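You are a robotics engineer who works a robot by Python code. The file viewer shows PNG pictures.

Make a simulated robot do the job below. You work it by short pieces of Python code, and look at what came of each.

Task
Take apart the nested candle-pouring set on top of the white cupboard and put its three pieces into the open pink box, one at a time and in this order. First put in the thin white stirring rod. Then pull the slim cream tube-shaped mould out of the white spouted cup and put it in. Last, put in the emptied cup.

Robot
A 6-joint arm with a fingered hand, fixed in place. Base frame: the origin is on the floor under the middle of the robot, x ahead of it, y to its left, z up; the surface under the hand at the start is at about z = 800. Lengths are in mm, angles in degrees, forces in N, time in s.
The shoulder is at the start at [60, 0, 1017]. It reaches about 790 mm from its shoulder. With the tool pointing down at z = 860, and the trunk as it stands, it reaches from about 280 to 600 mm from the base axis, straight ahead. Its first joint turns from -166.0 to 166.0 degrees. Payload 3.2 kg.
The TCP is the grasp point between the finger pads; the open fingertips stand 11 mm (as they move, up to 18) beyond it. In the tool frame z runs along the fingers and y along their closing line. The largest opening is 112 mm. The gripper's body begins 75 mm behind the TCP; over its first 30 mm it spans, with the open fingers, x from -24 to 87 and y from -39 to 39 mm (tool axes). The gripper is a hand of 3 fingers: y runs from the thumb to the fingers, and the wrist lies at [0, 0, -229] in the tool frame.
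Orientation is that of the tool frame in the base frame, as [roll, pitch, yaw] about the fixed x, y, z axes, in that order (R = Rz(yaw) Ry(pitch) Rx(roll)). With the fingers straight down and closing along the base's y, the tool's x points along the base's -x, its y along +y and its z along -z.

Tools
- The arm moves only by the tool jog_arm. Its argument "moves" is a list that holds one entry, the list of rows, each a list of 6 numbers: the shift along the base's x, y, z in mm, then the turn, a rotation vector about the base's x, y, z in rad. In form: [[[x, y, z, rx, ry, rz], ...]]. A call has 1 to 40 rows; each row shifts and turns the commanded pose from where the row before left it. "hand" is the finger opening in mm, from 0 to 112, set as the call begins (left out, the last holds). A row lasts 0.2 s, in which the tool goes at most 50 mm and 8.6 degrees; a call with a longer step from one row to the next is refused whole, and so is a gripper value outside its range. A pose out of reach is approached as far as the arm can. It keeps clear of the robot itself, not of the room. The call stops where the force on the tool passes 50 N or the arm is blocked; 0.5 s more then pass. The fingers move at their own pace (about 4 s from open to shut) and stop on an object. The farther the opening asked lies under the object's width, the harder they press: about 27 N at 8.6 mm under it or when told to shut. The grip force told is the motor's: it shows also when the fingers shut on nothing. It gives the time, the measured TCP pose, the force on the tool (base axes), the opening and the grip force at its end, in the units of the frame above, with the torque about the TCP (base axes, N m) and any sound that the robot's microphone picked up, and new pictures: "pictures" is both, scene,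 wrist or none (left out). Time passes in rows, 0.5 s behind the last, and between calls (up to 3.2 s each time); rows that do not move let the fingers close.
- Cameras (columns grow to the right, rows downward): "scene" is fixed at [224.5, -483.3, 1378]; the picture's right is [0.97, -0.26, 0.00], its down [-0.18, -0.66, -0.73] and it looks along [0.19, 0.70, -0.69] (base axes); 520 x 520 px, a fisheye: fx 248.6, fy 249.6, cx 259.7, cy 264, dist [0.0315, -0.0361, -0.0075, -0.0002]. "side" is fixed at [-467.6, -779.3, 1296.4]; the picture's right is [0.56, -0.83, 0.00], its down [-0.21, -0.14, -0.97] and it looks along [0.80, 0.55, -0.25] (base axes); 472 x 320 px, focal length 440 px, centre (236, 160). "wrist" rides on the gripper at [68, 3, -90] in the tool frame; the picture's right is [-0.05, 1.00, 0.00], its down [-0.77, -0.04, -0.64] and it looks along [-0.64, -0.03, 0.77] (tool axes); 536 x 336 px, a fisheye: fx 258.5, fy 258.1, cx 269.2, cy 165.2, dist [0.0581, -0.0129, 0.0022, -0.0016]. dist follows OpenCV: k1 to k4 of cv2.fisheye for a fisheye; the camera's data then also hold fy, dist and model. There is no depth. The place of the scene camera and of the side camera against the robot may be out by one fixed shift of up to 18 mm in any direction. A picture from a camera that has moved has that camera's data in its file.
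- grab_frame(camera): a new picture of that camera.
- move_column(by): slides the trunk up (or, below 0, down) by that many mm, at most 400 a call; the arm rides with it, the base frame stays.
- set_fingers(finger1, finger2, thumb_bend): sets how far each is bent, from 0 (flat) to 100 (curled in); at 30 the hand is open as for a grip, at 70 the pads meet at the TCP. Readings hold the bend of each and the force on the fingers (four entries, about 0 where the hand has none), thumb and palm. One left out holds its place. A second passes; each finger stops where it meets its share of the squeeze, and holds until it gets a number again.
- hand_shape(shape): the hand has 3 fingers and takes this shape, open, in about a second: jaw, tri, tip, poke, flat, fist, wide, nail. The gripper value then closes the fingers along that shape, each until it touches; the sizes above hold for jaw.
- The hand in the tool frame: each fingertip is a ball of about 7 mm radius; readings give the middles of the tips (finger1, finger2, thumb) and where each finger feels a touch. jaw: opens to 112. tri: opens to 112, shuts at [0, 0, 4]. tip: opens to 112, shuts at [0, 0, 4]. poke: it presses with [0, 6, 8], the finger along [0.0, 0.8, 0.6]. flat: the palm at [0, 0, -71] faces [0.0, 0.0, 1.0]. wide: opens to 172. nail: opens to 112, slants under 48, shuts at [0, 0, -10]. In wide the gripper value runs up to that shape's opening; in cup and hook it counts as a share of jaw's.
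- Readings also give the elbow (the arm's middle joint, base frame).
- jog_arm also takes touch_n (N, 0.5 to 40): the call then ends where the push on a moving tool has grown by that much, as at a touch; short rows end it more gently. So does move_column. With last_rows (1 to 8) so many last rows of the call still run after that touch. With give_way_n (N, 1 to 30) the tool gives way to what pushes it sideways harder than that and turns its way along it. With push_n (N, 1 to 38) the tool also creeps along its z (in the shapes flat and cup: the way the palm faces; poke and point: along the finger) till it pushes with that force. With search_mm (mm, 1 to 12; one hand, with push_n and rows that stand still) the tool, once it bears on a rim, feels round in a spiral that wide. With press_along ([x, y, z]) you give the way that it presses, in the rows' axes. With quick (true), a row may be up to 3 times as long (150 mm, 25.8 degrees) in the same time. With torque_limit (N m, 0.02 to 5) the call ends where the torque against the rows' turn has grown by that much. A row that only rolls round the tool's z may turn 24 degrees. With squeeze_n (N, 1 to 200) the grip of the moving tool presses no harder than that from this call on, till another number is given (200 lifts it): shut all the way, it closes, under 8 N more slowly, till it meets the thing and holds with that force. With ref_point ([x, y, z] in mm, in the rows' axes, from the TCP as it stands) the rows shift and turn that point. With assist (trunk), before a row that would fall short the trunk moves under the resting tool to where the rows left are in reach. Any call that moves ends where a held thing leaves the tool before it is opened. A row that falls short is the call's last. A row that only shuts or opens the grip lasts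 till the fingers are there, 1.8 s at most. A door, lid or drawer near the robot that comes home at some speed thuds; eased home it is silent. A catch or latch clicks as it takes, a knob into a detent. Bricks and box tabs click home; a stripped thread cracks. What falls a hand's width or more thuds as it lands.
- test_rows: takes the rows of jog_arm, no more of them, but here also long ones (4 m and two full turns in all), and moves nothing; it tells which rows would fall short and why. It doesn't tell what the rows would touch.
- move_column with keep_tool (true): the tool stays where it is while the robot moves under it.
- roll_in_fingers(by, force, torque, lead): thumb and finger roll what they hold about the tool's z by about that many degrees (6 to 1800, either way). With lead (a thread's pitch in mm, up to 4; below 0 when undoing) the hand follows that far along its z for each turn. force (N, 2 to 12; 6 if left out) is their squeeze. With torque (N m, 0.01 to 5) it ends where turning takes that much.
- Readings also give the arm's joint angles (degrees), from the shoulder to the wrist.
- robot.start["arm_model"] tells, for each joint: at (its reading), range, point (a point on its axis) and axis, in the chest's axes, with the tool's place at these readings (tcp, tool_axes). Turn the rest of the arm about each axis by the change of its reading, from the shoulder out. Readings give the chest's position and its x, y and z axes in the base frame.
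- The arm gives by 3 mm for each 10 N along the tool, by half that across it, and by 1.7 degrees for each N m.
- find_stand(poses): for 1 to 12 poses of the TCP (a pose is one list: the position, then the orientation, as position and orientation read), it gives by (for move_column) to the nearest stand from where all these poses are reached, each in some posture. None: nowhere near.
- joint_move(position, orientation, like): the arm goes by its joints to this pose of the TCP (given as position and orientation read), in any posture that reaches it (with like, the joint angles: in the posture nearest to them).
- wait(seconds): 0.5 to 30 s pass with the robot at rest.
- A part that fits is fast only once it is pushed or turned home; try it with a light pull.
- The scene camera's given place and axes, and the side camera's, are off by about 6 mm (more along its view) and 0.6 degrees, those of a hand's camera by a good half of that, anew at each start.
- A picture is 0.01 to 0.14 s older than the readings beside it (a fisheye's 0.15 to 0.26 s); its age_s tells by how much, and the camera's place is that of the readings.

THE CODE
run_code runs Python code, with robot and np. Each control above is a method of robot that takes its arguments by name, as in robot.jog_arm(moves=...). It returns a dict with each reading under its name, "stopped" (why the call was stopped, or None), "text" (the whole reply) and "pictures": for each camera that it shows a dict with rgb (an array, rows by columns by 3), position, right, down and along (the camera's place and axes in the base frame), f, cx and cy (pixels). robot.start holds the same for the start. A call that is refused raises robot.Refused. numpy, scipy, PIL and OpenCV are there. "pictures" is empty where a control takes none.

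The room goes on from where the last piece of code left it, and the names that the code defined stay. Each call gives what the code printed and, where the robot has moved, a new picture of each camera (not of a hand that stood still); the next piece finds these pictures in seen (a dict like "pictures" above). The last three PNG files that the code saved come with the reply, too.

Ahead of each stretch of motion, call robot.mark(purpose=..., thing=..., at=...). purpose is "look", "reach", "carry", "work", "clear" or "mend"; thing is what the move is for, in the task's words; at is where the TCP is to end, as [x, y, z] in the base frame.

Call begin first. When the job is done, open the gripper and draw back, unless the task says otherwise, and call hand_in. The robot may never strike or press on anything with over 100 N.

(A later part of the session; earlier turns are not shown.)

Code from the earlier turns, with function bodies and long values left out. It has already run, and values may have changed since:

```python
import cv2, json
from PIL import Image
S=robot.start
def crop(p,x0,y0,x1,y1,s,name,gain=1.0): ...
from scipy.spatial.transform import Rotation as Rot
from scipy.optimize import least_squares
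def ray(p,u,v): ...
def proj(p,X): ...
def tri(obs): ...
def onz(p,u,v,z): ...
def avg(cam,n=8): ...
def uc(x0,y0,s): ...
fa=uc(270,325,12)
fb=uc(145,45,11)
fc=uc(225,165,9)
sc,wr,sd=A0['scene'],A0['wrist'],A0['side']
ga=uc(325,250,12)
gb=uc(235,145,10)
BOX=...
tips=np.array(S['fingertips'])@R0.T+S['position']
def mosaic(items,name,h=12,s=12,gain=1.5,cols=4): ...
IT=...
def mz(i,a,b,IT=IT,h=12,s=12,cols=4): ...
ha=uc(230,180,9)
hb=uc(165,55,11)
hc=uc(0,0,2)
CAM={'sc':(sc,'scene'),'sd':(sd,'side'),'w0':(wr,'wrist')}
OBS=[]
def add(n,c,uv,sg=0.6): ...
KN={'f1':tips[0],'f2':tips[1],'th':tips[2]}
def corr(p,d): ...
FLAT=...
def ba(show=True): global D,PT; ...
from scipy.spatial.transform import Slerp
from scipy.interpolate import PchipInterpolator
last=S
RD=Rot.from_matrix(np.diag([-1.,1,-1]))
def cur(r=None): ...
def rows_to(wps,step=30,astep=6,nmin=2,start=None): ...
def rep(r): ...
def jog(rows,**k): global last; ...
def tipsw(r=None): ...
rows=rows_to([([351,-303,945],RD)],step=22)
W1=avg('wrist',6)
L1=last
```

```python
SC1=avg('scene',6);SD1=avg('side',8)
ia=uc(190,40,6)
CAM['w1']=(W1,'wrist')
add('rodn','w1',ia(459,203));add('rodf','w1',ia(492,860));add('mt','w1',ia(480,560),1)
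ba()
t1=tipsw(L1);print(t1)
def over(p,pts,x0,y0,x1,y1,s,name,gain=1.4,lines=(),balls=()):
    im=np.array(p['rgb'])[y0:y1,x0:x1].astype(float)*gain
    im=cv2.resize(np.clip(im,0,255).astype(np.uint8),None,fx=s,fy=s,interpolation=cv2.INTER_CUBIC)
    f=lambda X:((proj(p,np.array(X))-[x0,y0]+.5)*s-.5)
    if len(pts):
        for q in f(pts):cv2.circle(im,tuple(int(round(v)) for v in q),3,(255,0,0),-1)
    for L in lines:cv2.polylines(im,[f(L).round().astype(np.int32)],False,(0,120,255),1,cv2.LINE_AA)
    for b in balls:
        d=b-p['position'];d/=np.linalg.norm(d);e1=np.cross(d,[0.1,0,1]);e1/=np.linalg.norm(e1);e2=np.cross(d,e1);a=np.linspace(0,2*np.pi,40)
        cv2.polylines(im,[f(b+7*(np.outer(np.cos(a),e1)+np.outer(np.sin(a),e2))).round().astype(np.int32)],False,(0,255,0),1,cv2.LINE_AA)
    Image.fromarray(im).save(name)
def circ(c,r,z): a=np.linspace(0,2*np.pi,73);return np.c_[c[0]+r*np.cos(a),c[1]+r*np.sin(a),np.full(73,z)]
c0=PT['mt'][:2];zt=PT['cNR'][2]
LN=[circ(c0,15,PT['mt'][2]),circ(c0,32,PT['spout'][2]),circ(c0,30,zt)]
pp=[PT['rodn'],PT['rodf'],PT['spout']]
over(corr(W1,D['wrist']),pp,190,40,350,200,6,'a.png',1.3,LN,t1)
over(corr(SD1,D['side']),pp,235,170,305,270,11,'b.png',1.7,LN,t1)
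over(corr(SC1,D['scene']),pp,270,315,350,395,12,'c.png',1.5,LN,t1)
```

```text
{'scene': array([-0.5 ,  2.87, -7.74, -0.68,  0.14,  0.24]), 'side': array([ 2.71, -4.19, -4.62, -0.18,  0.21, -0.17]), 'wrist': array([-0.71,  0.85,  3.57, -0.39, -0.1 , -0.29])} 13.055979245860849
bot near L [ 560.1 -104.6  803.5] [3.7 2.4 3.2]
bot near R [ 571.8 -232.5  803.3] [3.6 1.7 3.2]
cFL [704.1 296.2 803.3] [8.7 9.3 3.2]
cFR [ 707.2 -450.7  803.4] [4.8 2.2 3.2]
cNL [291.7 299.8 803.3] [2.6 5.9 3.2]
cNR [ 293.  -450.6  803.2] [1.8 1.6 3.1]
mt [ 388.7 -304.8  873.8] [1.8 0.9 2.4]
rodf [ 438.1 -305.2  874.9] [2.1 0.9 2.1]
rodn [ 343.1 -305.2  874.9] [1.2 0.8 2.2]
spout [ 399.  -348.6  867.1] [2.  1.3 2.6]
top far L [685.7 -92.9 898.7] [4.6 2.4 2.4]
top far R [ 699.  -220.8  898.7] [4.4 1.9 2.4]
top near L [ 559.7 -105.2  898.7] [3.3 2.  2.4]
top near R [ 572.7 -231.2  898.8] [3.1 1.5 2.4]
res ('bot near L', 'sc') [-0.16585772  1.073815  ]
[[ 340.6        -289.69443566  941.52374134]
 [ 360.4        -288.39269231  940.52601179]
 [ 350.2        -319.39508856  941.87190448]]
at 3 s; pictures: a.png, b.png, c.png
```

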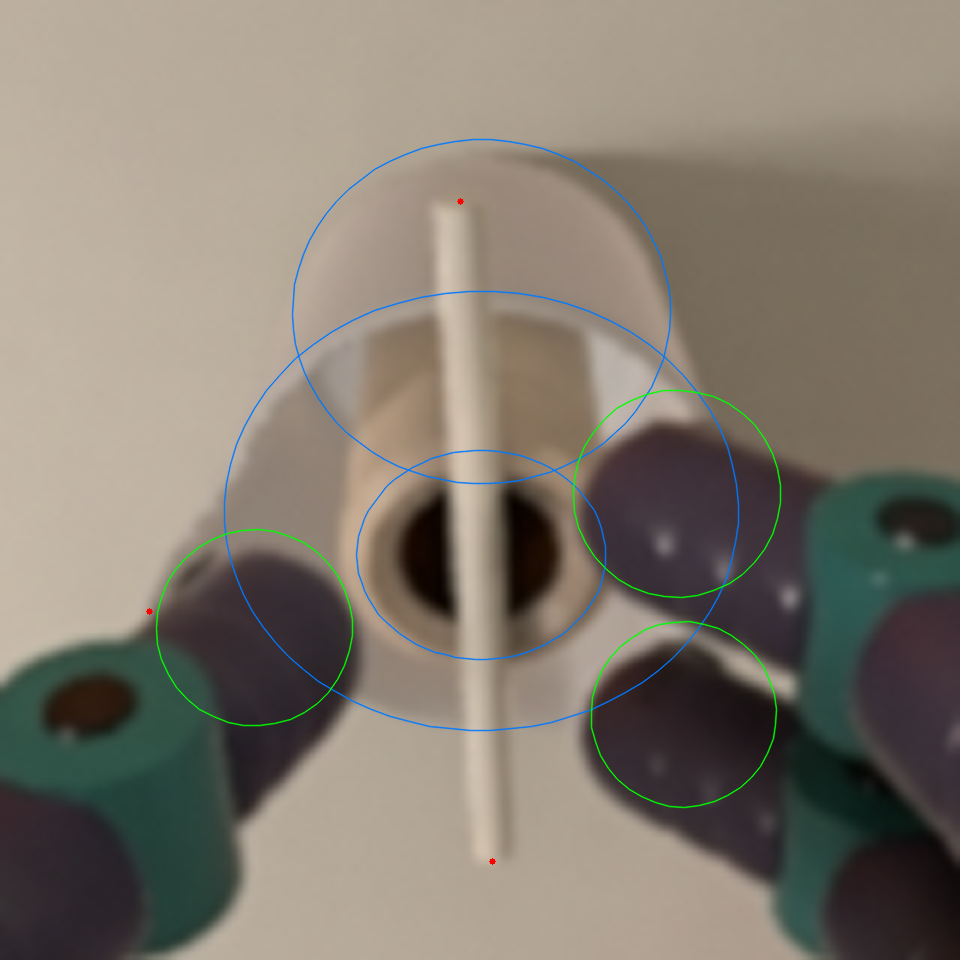

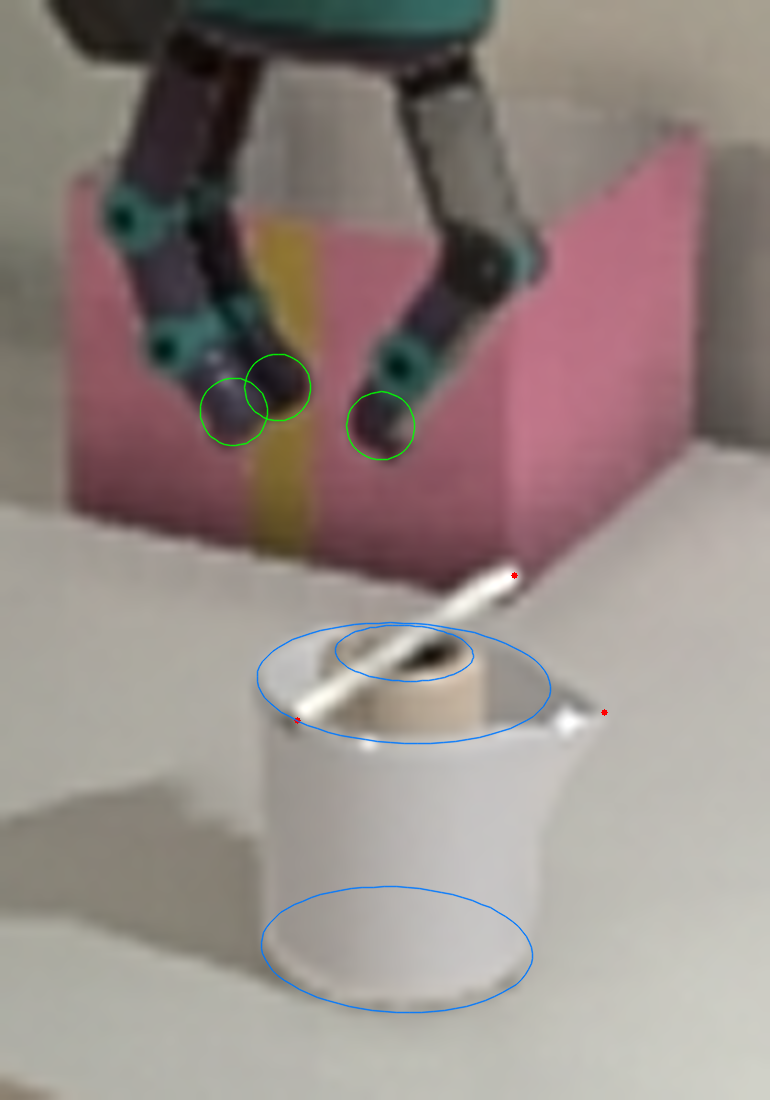

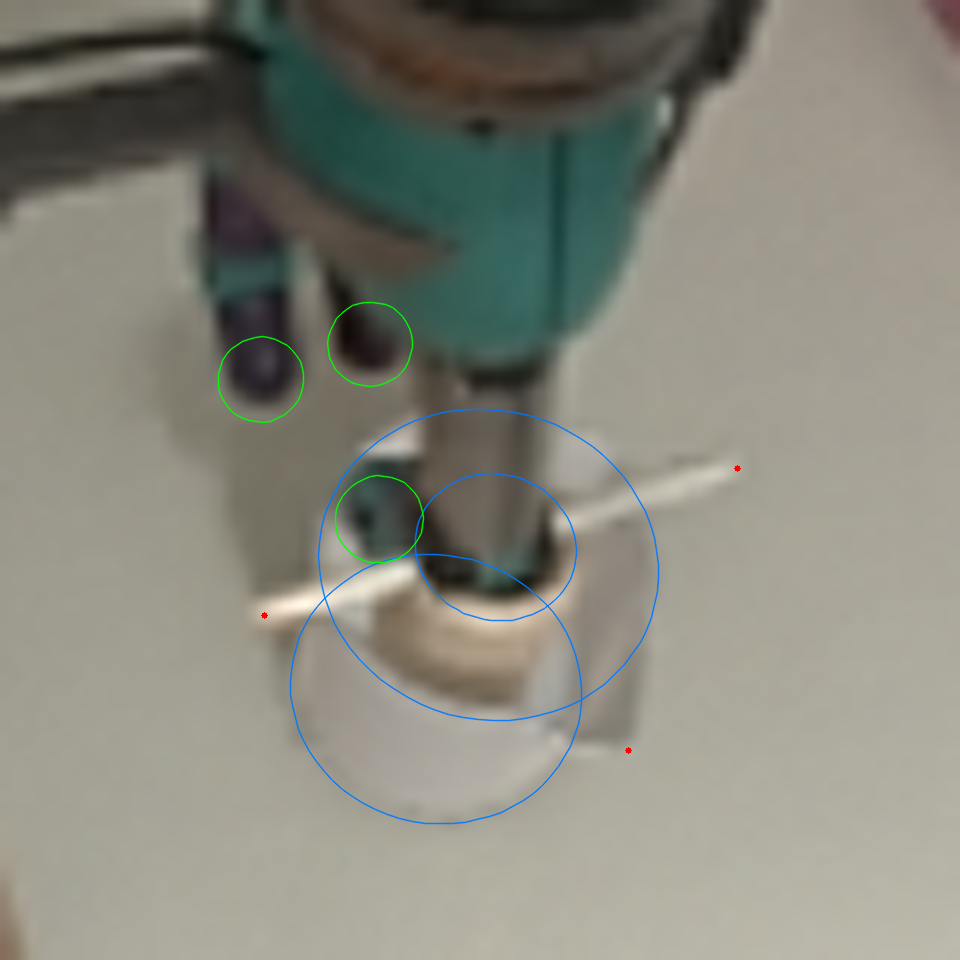

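```python
CAM['sc1']=(SC1,'scene');CAM['sd1']=(SD1,'side')
jb=uc(235,170,11);jc=uc(270,315,12)
p1,R1=cur(L1);t1n=R1.apply(np.array([[10,14.4,3.8],[-10,14.4,3.8],[0,-15.6,3]]))+p1
for i,(a,b,c) in enumerate([((672,512),(238,412),(260,368)),((665,728),(280,390),(367,337)),((272,640),(385,424),None)]):
    n='t1_%d'%i;KN[n]=t1n[i];add(n,'w1',ia(*a),1.3);add(n,'sd1',jb(*b),.5)
    if c:add(n,'sc1',jc(*c),.6)
ba()
def boxl(x0,x1,y0,y1,z0,z1):
    L=[]
    for z in(z0,z1):L.append(np.array([[x0,y0,z],[x1,y0,z],[x1,y1,z],[x0,y1,z],[x0,y0,z]],float))
    for x in(x0,x1):
        for y in(y0,y1):L.append(np.array([[x,y,z0],[x,y,z1]],float))
    return L
HL=boxl(-24,24,-39,39,-75,-116)+boxl(58,90,-10,16,-84,-114)
p0,Rr0=cur(S)
over(corr(sd,D['side']),[],165,40,255,140,11,'a.png',2.2,[Rr0.apply(l)+p0 for l in HL])
over(corr(sc,D['scene']),[],190,130,310,280,7,'b.png',2,[Rr0.apply(l)+p0 for l in HL])
over(corr(SC1,D['scene']),[],240,280,350,390,9,'c.png',1.8,[R1.apply(l)+p1 for l in HL])
```

```text
{'scene': array([-0.22,  4.65, -8.58, -0.51,  0.09,  0.29]), 'side': array([ 1.5 , -4.24, -4.59, -0.19,  0.25, -0.1 ]), 'wrist': array([-0.45,  0.15,  2.68, -0.43, -0.1 , -0.25])} 19.318666891354805
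bot near L [ 559.8 -104.2  803.4] [2.9 2.1 2.2]
bot near R [ 571.4 -232.3  803.2] [2.7 1.6 2.2]
cFL [705.  297.7 803.2] [8.1 8.6 2.2]
cFR [ 706.4 -450.6  803.3] [3.5 2.  2.2]
cNL [291.2 301.2 803.2] [2.6 4.8 2.2]
cNR [ 292.2 -450.3  803.1] [1.4 1.3 2.1]
mt [ 388.1 -304.6  873.6] [1.3 0.8 1.8]
rodf [ 437.6 -305.   874.8] [1.5 0.7 1.5]
rodn [ 342.3 -304.8  874.8] [0.9 0.6 1.5]
spout [ 398.2 -348.5  866.9] [1.6 1.1 1.9]
top far L [685.9 -92.5 898.5] [3.7 2.2 2. ]
top far R [ 699.  -220.7  898.5] [3.5 1.8 1.9]
top near L [ 559.7 -104.7  898.4] [2.7 1.8 1.9]
top near R [ 572.5 -231.1  898.5] [2.4 1.4 1.9]
res ('bot near L', 'sc') [-0.17729145  1.07759823]
res ('th', 'sc') [-0.19231662 -1.62502916]
res ('t1_0', 'w1') [ 1.60056377 -2.24736825]
at 3 s; pictures: a.png, b.png, c.png
```

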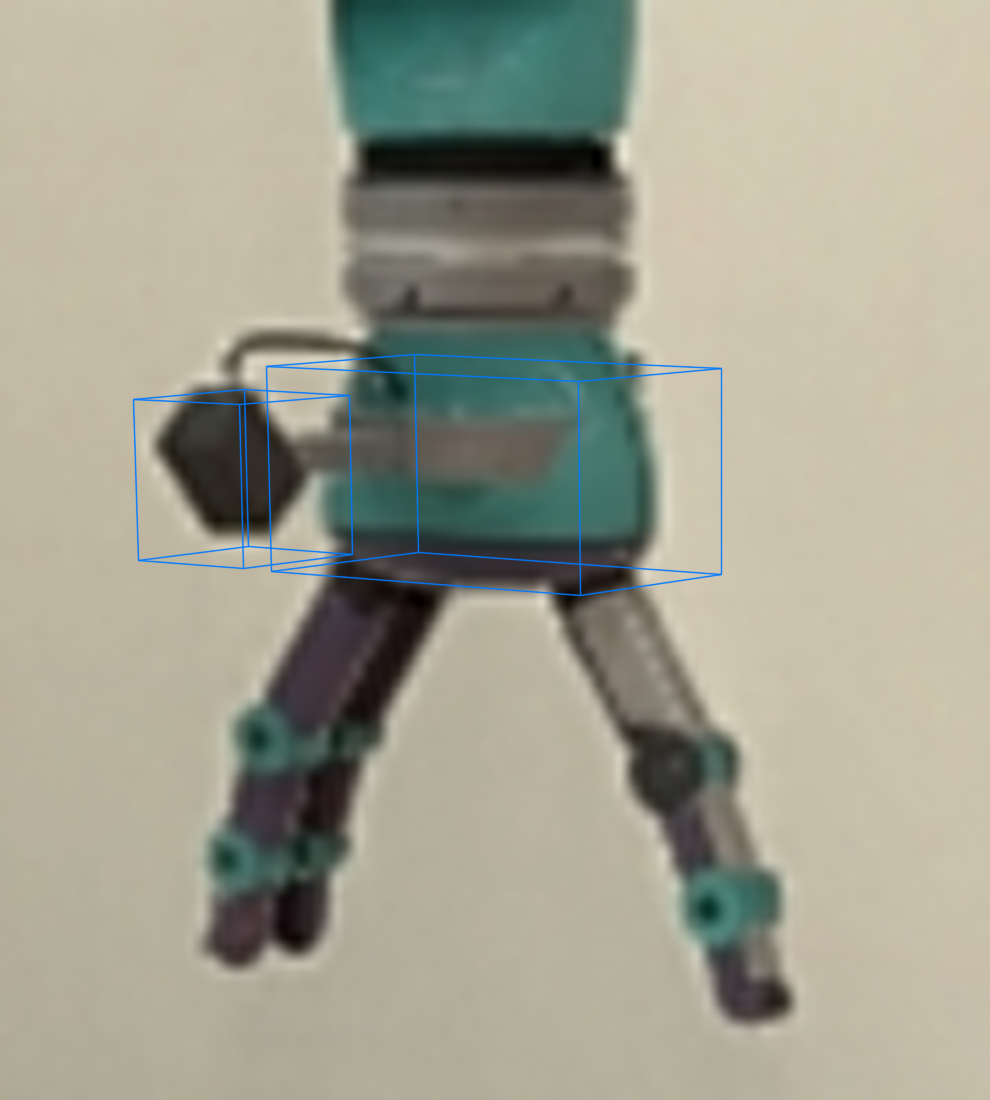

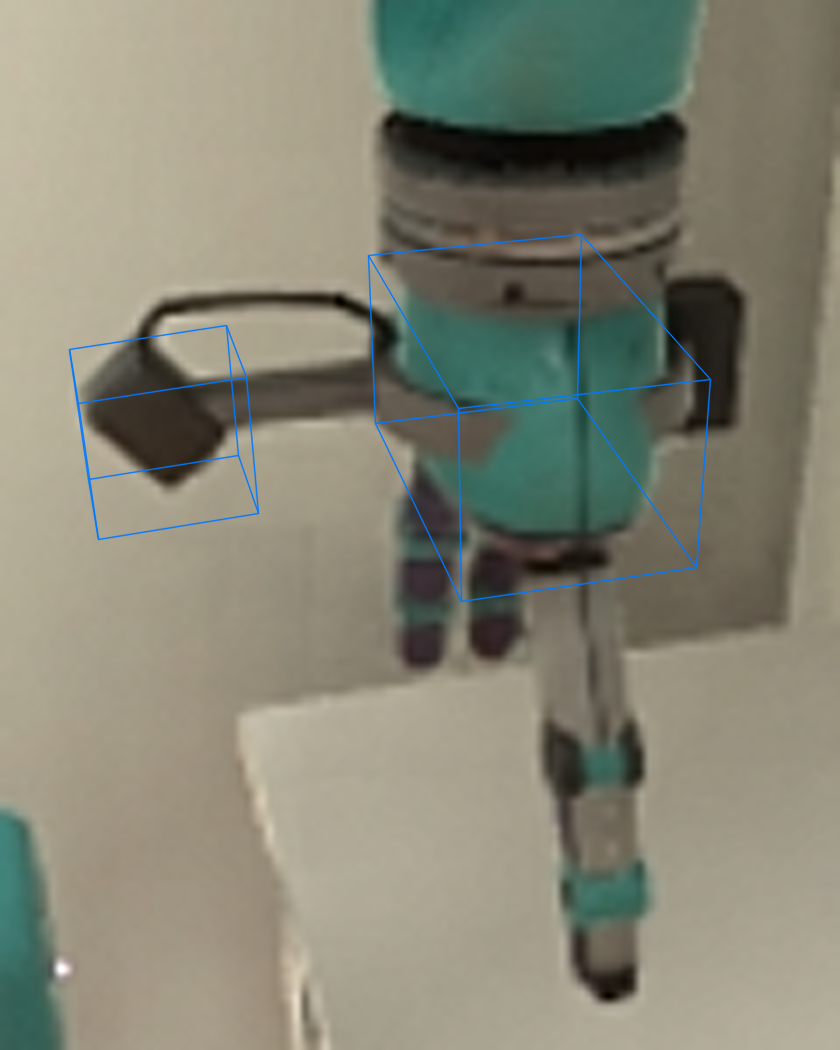

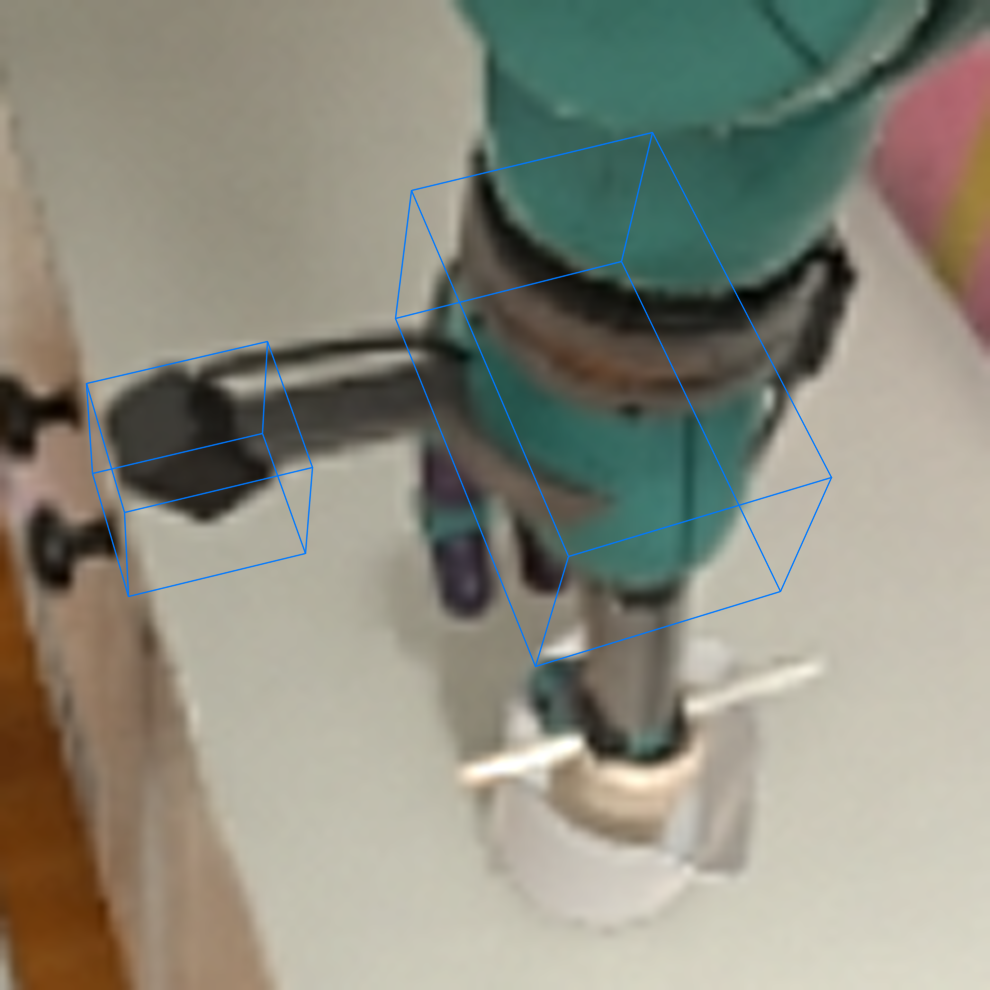

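```python
robot.mark(purpose='reach',thing='thin white stirring rod',at=[355.5,-304.3,878.5])
jog(rows_to([([355.5,-304.3,892],RD)],step=12),hand=12.5)
W2=avg('wrist',6);L2=last;SD2=avg('side',8);SC2=avg('scene',6)
t2=tipsw(L2)
c0=PT['mt'][:2];zt=PT['cNR'][2]
LN=[circ(c0,17.5,871),circ(c0,31,866.5)]
pp=[PT['rodn'],PT['rodf'],PT['spout']]
over(corr(W2,D['wrist']),pp,180,90,360,270,6,'a.png',1.4,LN,t2)
over(corr(SD2,D['side']),pp,235,190,305,270,12,'b.png',1.7,LN,t2)
```

```text
{'t': 4.9, 'stopped': None, 'position': [356.7, -303.4, 891.7], 'orientation': [-180.0, 0.0, -180.0], 'wrist_force': [-0.6, -0.1, -1.0], 'gripper_width': 13.1, 'grasp_force': 0.0, 'finger forces': [0.1, 0.1, 0.1, 0.0, 0.0, 0.1], 'fingertips': [[10.3, 13.2, 5.0], [-10.1, 13.9, 3.1], [0.1, -14.3, 3.0]], 'joint angles': [45.7, 33.8, 0.0, 91.7, -17.3, 63.9, -153.0]}
at 5 s; pictures: scene, wrist, side, a.png, b.png
```

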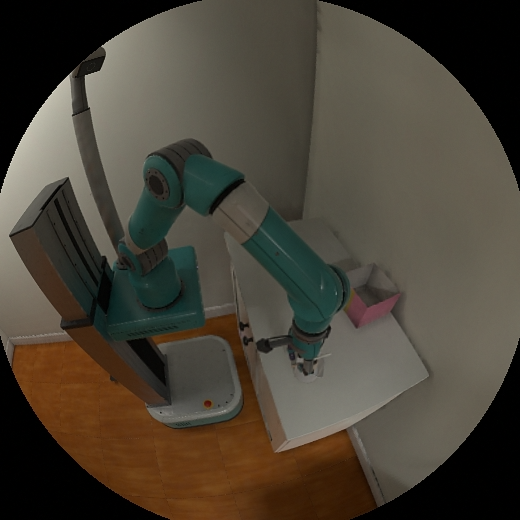

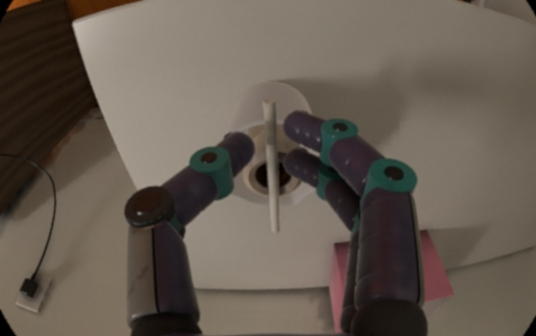

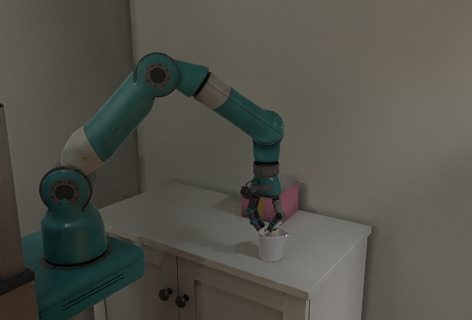

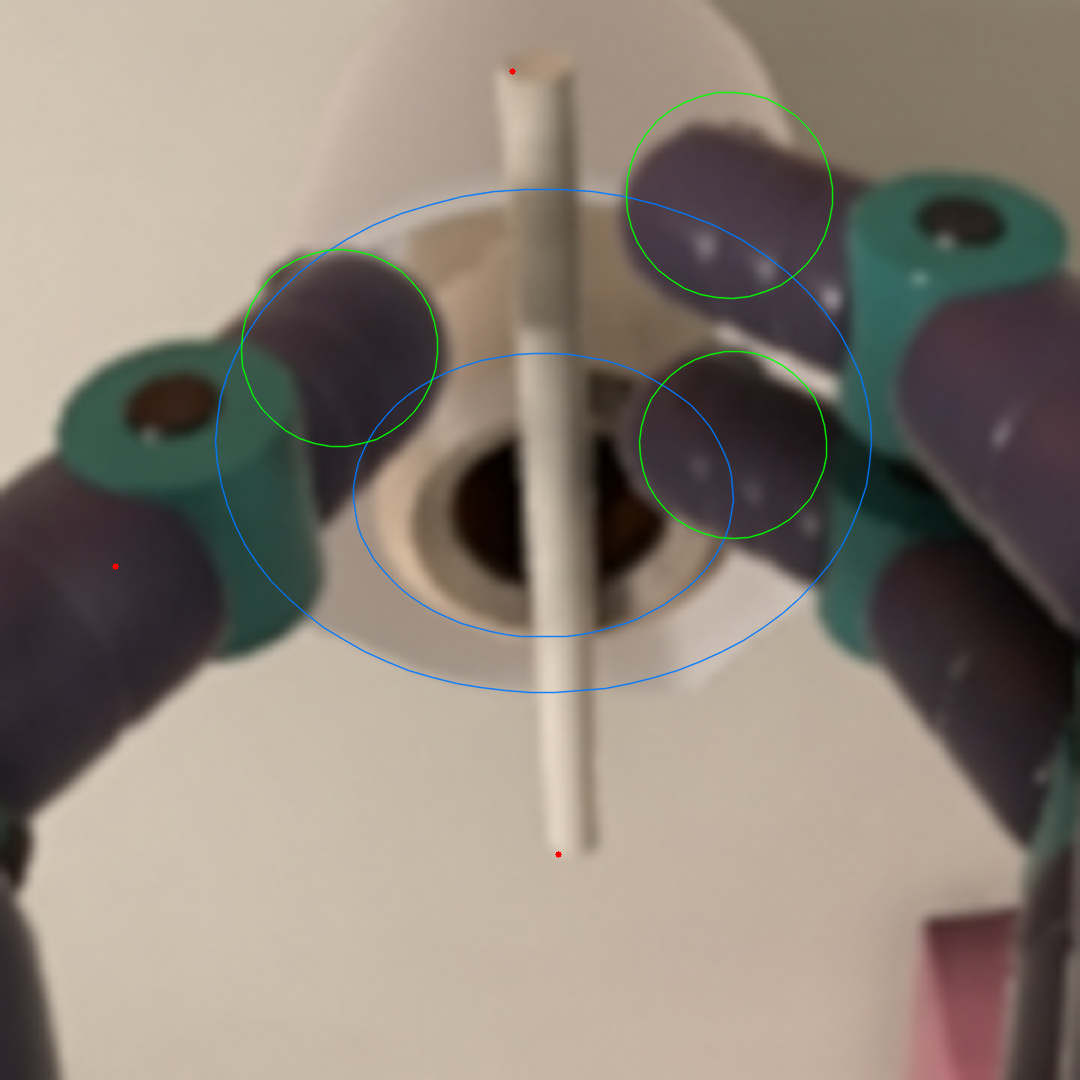

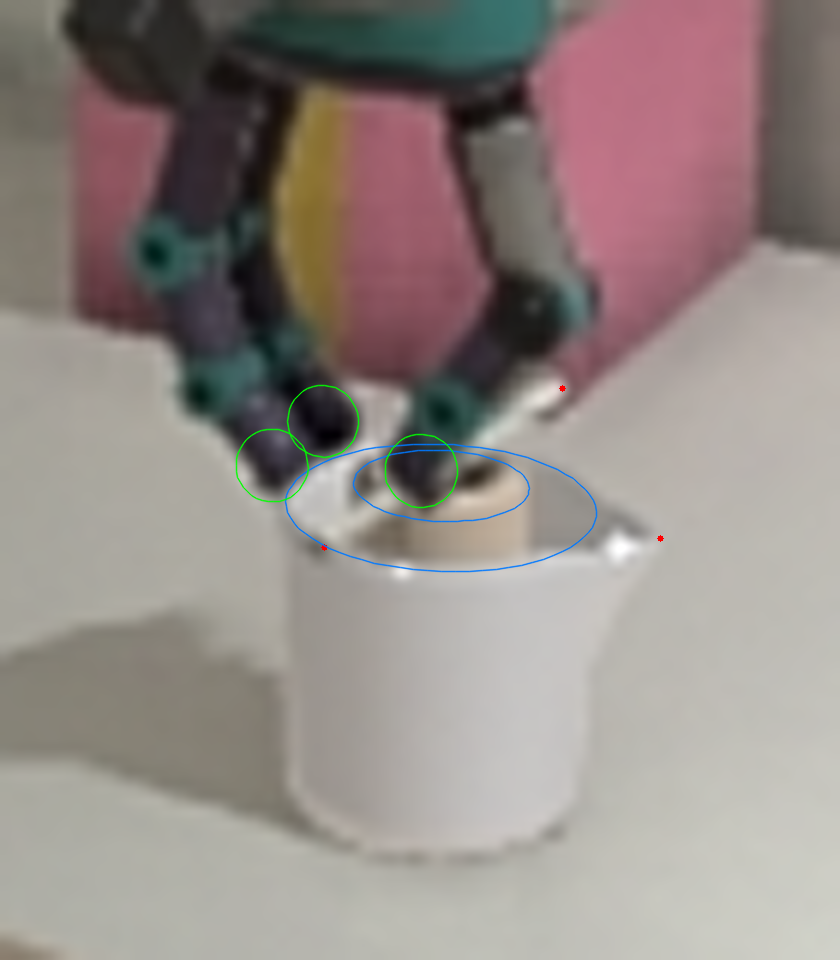

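```python
ka=uc(180,90,6);CAM['w2']=(W2,'wrist')
add('rodn','w2',ka(536,66),1.2);add('rodf','w2',ka(573,850),1);add('mt','w2',ka(562,520),1.5)
ba(False);print(PT['rodn'],PT['rodf'],PT['mt'],PT['cNR'])
Z=[0.]*6
r=jog([[-.3,.2,-4.5,0,0,0],[-.3,.2,-4,0,0,0],[-.1,.1,-2.5,0,0,0],[0,0,-1.5,0,0,0],[0,0,-.9,0,0,0]],touch_n=3)
if not r['stopped']:
    jog([Z]*6,hand=0,squeeze_n=7)
W3=avg('wrist',4);SD3=avg('side',6)
over(corr(W3,D['wrist']),pp,180,90,360,270,6,'a.png',1.4)
over(corr(SD3,D['side']),pp,235,190,305,270,12,'b.png',1.7)
print(last['text'])
```

```text
[ 342.4957514  -304.26453166  874.05987415] [ 438.16080803 -304.41567753  874.06620561] [ 388.48706922 -303.92842599  872.87024239] [ 292.57258091 -449.70686308  802.00117264]
{'t': 6.1, 'stopped': None, 'position': [354.2, -302.9, 878.6], 'orientation': [-180.0, 0.0, -180.0], 'wrist_force': [-0.3, 0.0, 0.5], 'gripper_width': 13.1, 'grasp_force': 0.2, 'finger forces': [0.1, 0.0, 0.0, 0.0, 0.0, 0.0], 'fingertips': [[10.3, 13.2, 5.0], [-10.1, 13.9, 3.1], [0.1, -14.3, 3.0]], 'joint angles': [45.8, 34.5, 0.0, 93.4, -16.4, 60.9, -152.2]}
{'t': 8.1, 'stopped': None, 'position': [354.2, -302.8, 878.7], 'orientation': [-180.0, 0.0, -180.0], 'wrist_force': [0.8, 0.2, 0.0], 'gripper_width': 1.6, 'grasp_force': 7.2, 'finger forces': [2.5, 2.9, 0.1, 0.0, 5.0, 0.0], 'fingertips': [[10.4, 5.4, 4.0], [-9.7, 7.3, 3.9], [-0.2, -7.8, 3.0]], 'joint angles': [45.8, 34.5, 0.0, 93.4, -16.4, 60.9, -152.2]}
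  > touch: [[10.1, 1.8, 5.9], [-9.8, 2.9, 6.2], [0.2, -3.7, 6.7]]
t: 8.1
position: [354.2, -302.8, 878.7]
orientation: [-180.0, 0.0, -180.0]
wrist_force: [0.8, 0.2, 0.0]
mean force: [-0.07, 0.07, 0.17]
ft_torque: [0.0, 0.0, 0.01]
gripper_width: 1.6
grasp_force: 7.2
shape: jaw
bend: [70.0, 70.0, 69.0]
finger forces: [2.5, 2.9, 0.1, 0.0, 5.0, 0.0]
fingertips: [[10.4, 5.4, 4.0], [-9.7, 7.3, 3.9], [-0.2, -7.8, 3.0]]
touch: [[10.1, 1.8, 5.9], [-9.8, 2.9, 6.2], [0.2, -3.7, 6.7]]
joint angles: [45.8, 34.5, 0.0, 93.4, -16.4, 60.9, -152.2]
elbow: [195.4, -138.2, 1241.3]
joints allow a turn about the tool's z of: [320.0, -20.0]
trunk travel left (down, up): [-500.0, 90.0]
chest position: [0.0, -0.9, 1016.8]
chest axes: [[1.0, 0.0, 0.0001], [0.0, 1.0, 0.0], [-0.0001, 0.0, 1.0]]
at 8 s; pictures: scene, wrist, side, a.png, b.png
```

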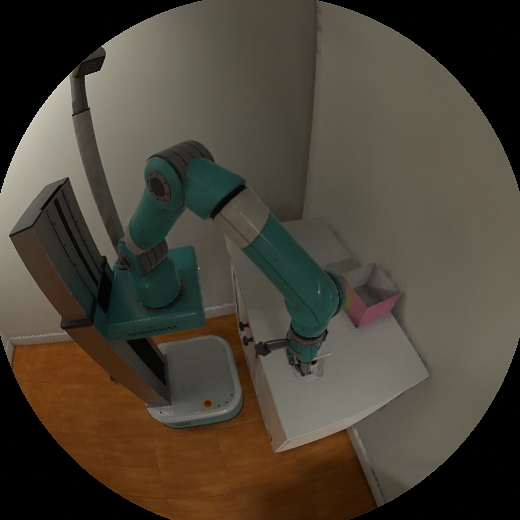

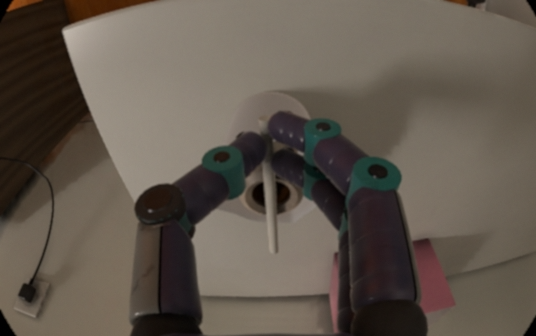

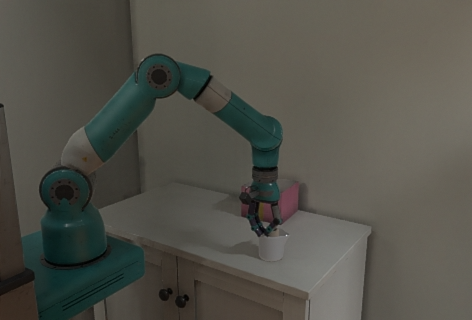

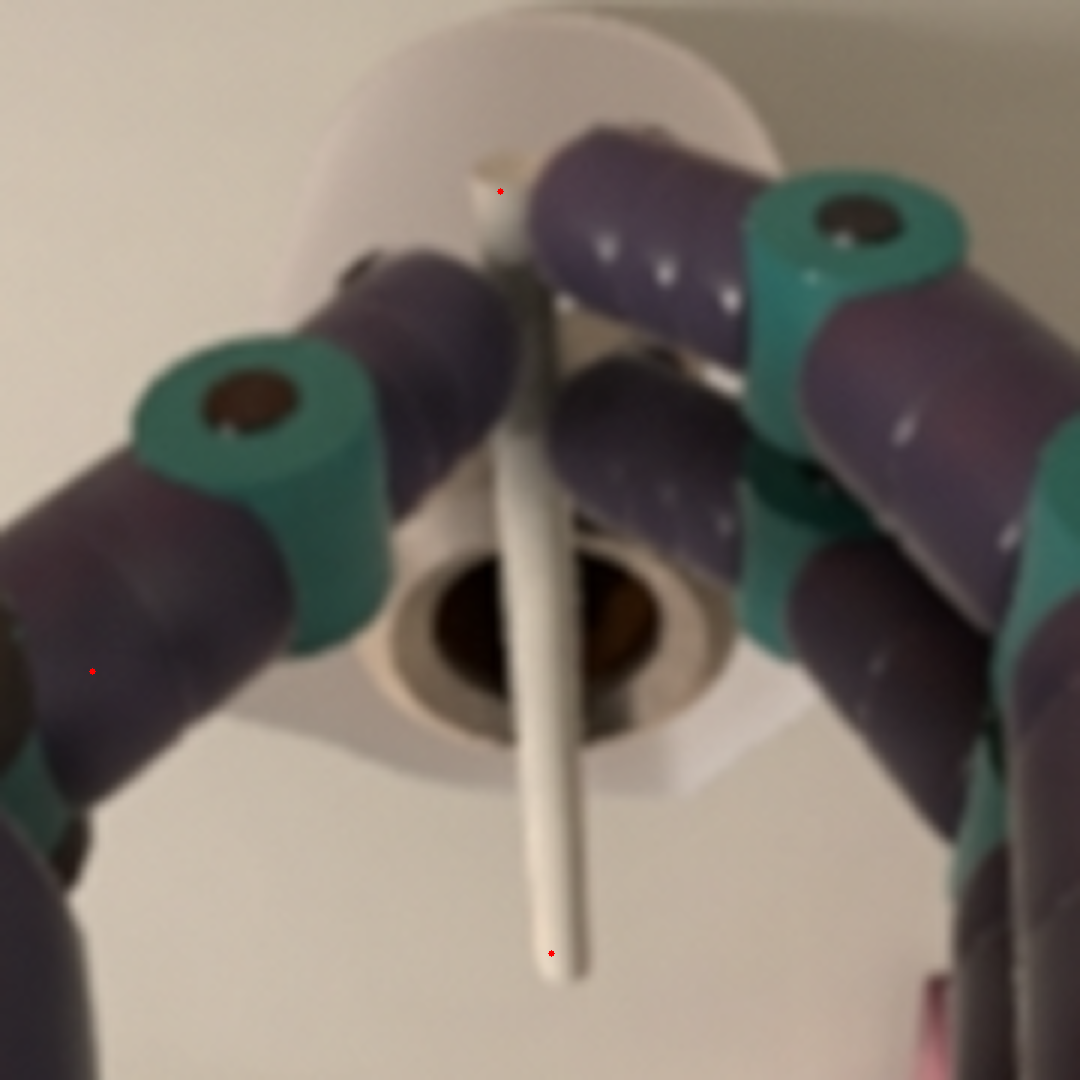

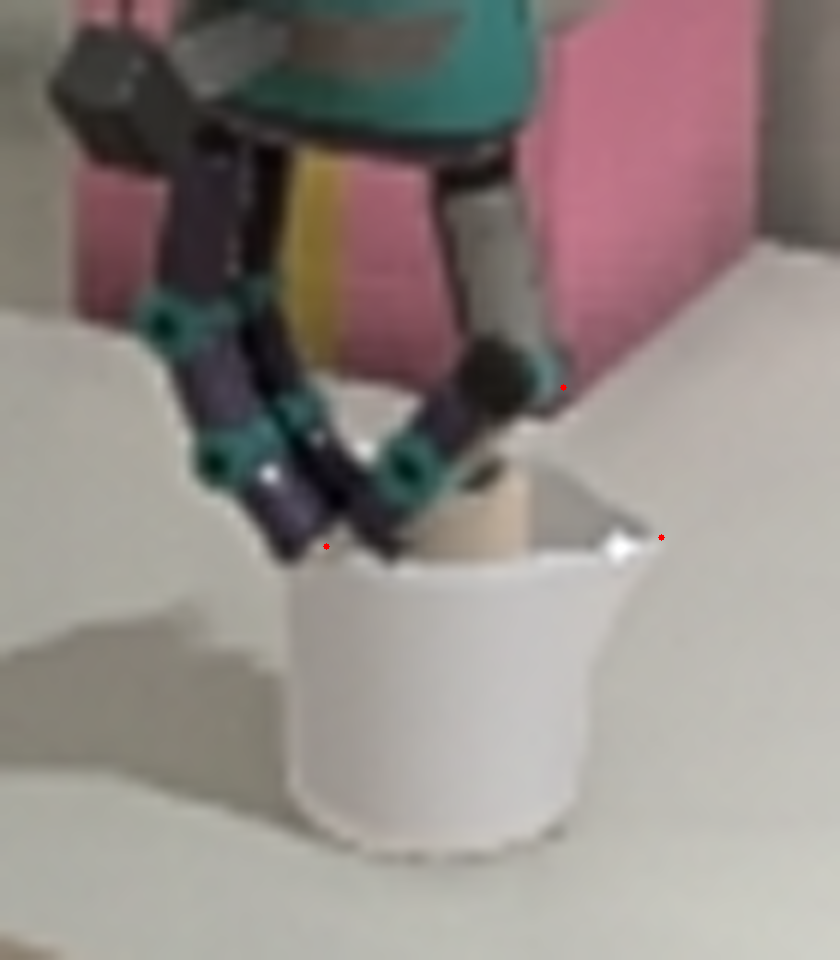

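```python
L3=last;SC3=avg('scene',6)
w=corr(W3,D['wrist'])
for n,uv,x in(('near',(505,172),PT['rodn'][0]),('far',(562,975),PT['rodf'][0]),('mt',(555,640),PT['mt'][0])):
    o,d=ray(w,*ka(*uv));print(n,o+d*(x-o[0])/d[0])
over(corr(SC3,D['scene']),pp,270,315,350,395,12,'a.png',1.5)
W3b=avg('wrist',4)
crop(W3b,230,100,310,200,10,'b.png',1.8)
print(robot.grab_frame(camera='wrist')['text'])
```

```text
near [ 342.4957514 -304.564944   871.9081591]
far [ 438.16080803 -303.85115418  877.30603021]
mt [ 388.48706922 -302.79862526  873.21625705]
taken
at 8 s; pictures: a.png, b.png
```

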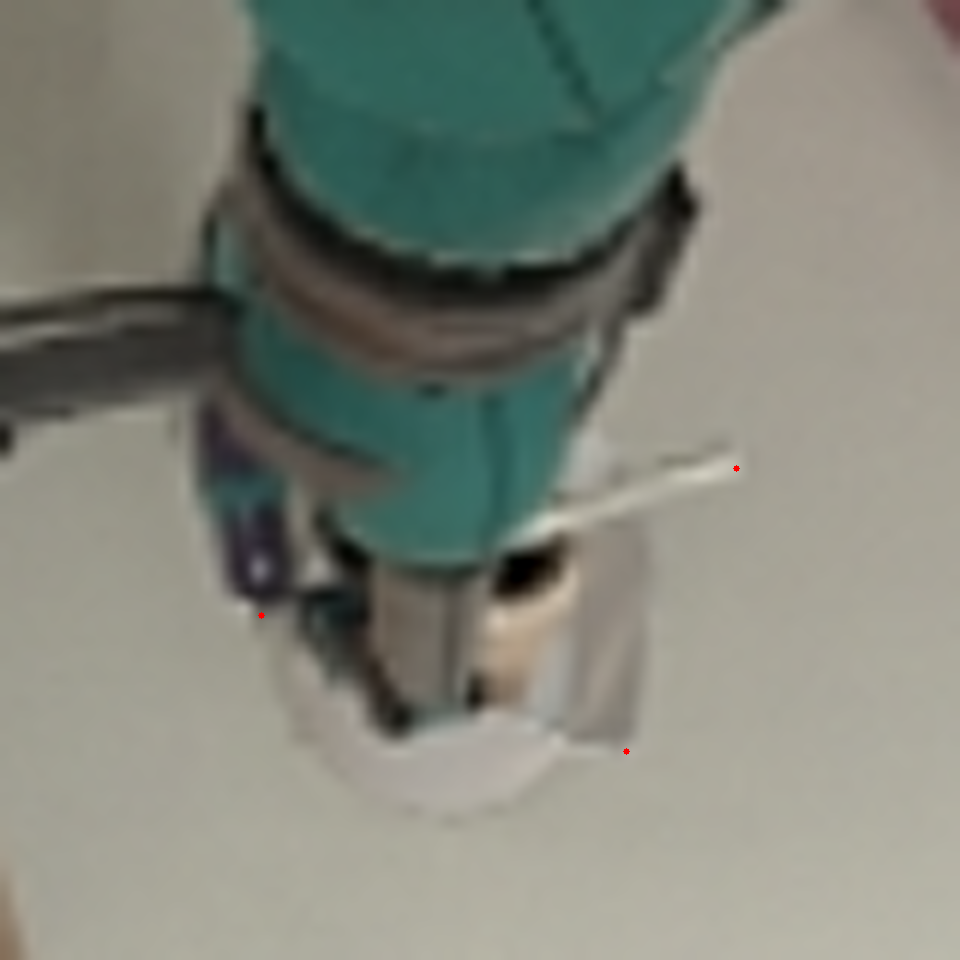

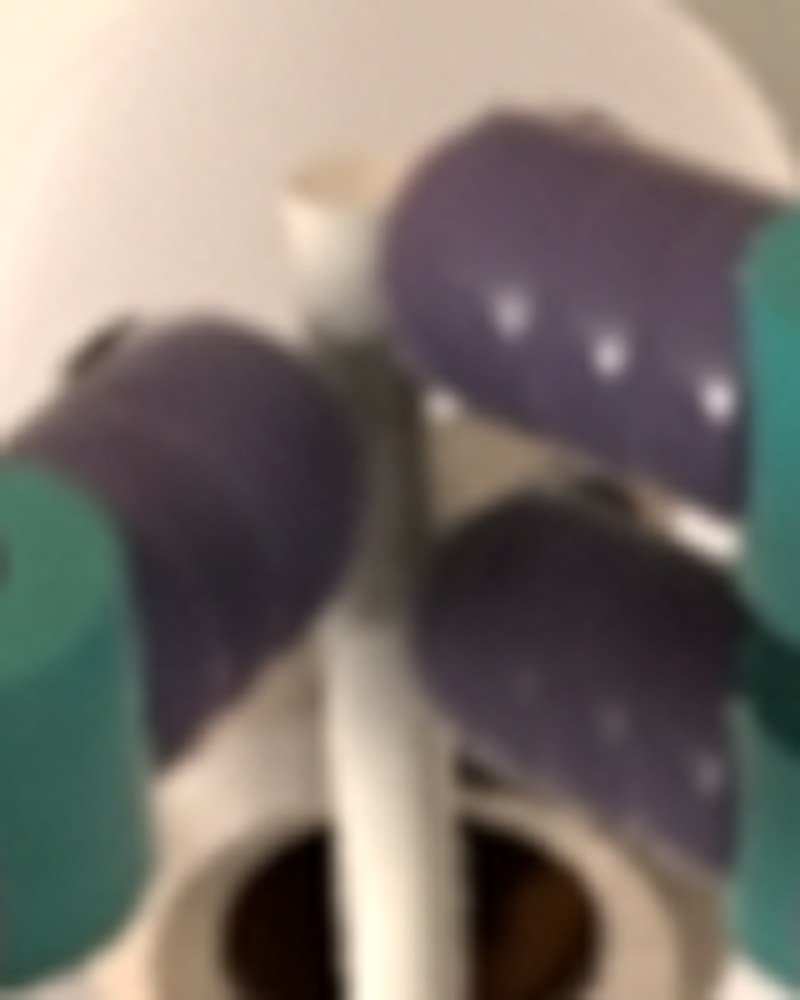

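```python
robot.mark(purpose='carry',thing='thin white stirring rod',at=[660,-132,822])
jog([[0,0,1,0,0,0],[0,0,1.5,0,0,0],[0,0,2,0,0,0]])
W4=avg('wrist',4)
crop(W4,230,100,310,200,10,'b.png',1.8)
crop(W4,180,90,360,270,6,'a.png',1.4)
```

```text
{'t': 9.0, 'stopped': None, 'position': [354.5, -302.0, 882.0], 'orientation': [-180.0, 0.0, -180.0], 'wrist_force': [-0.3, -0.1, -0.2], 'gripper_width': 1.4, 'grasp_force': 7.0, 'finger forces': [2.6, 2.6, 0.1, 0.0, 5.0, 0.0], 'fingertips': [[10.4, 5.4, 4.0], [-9.7, 7.3, 3.9], [-0.2, -7.8, 3.0]], 'joint angles': [45.8, 34.2, 0.0, 93.2, -16.6, 61.6, -152.3]}
  > touch: [[10.0, 2.3, 5.9], [-10.4, 1.4, 5.4], [0.4, -2.7, 6.4]]
at 9 s; pictures: scene, wrist, side, b.png, a.png
```

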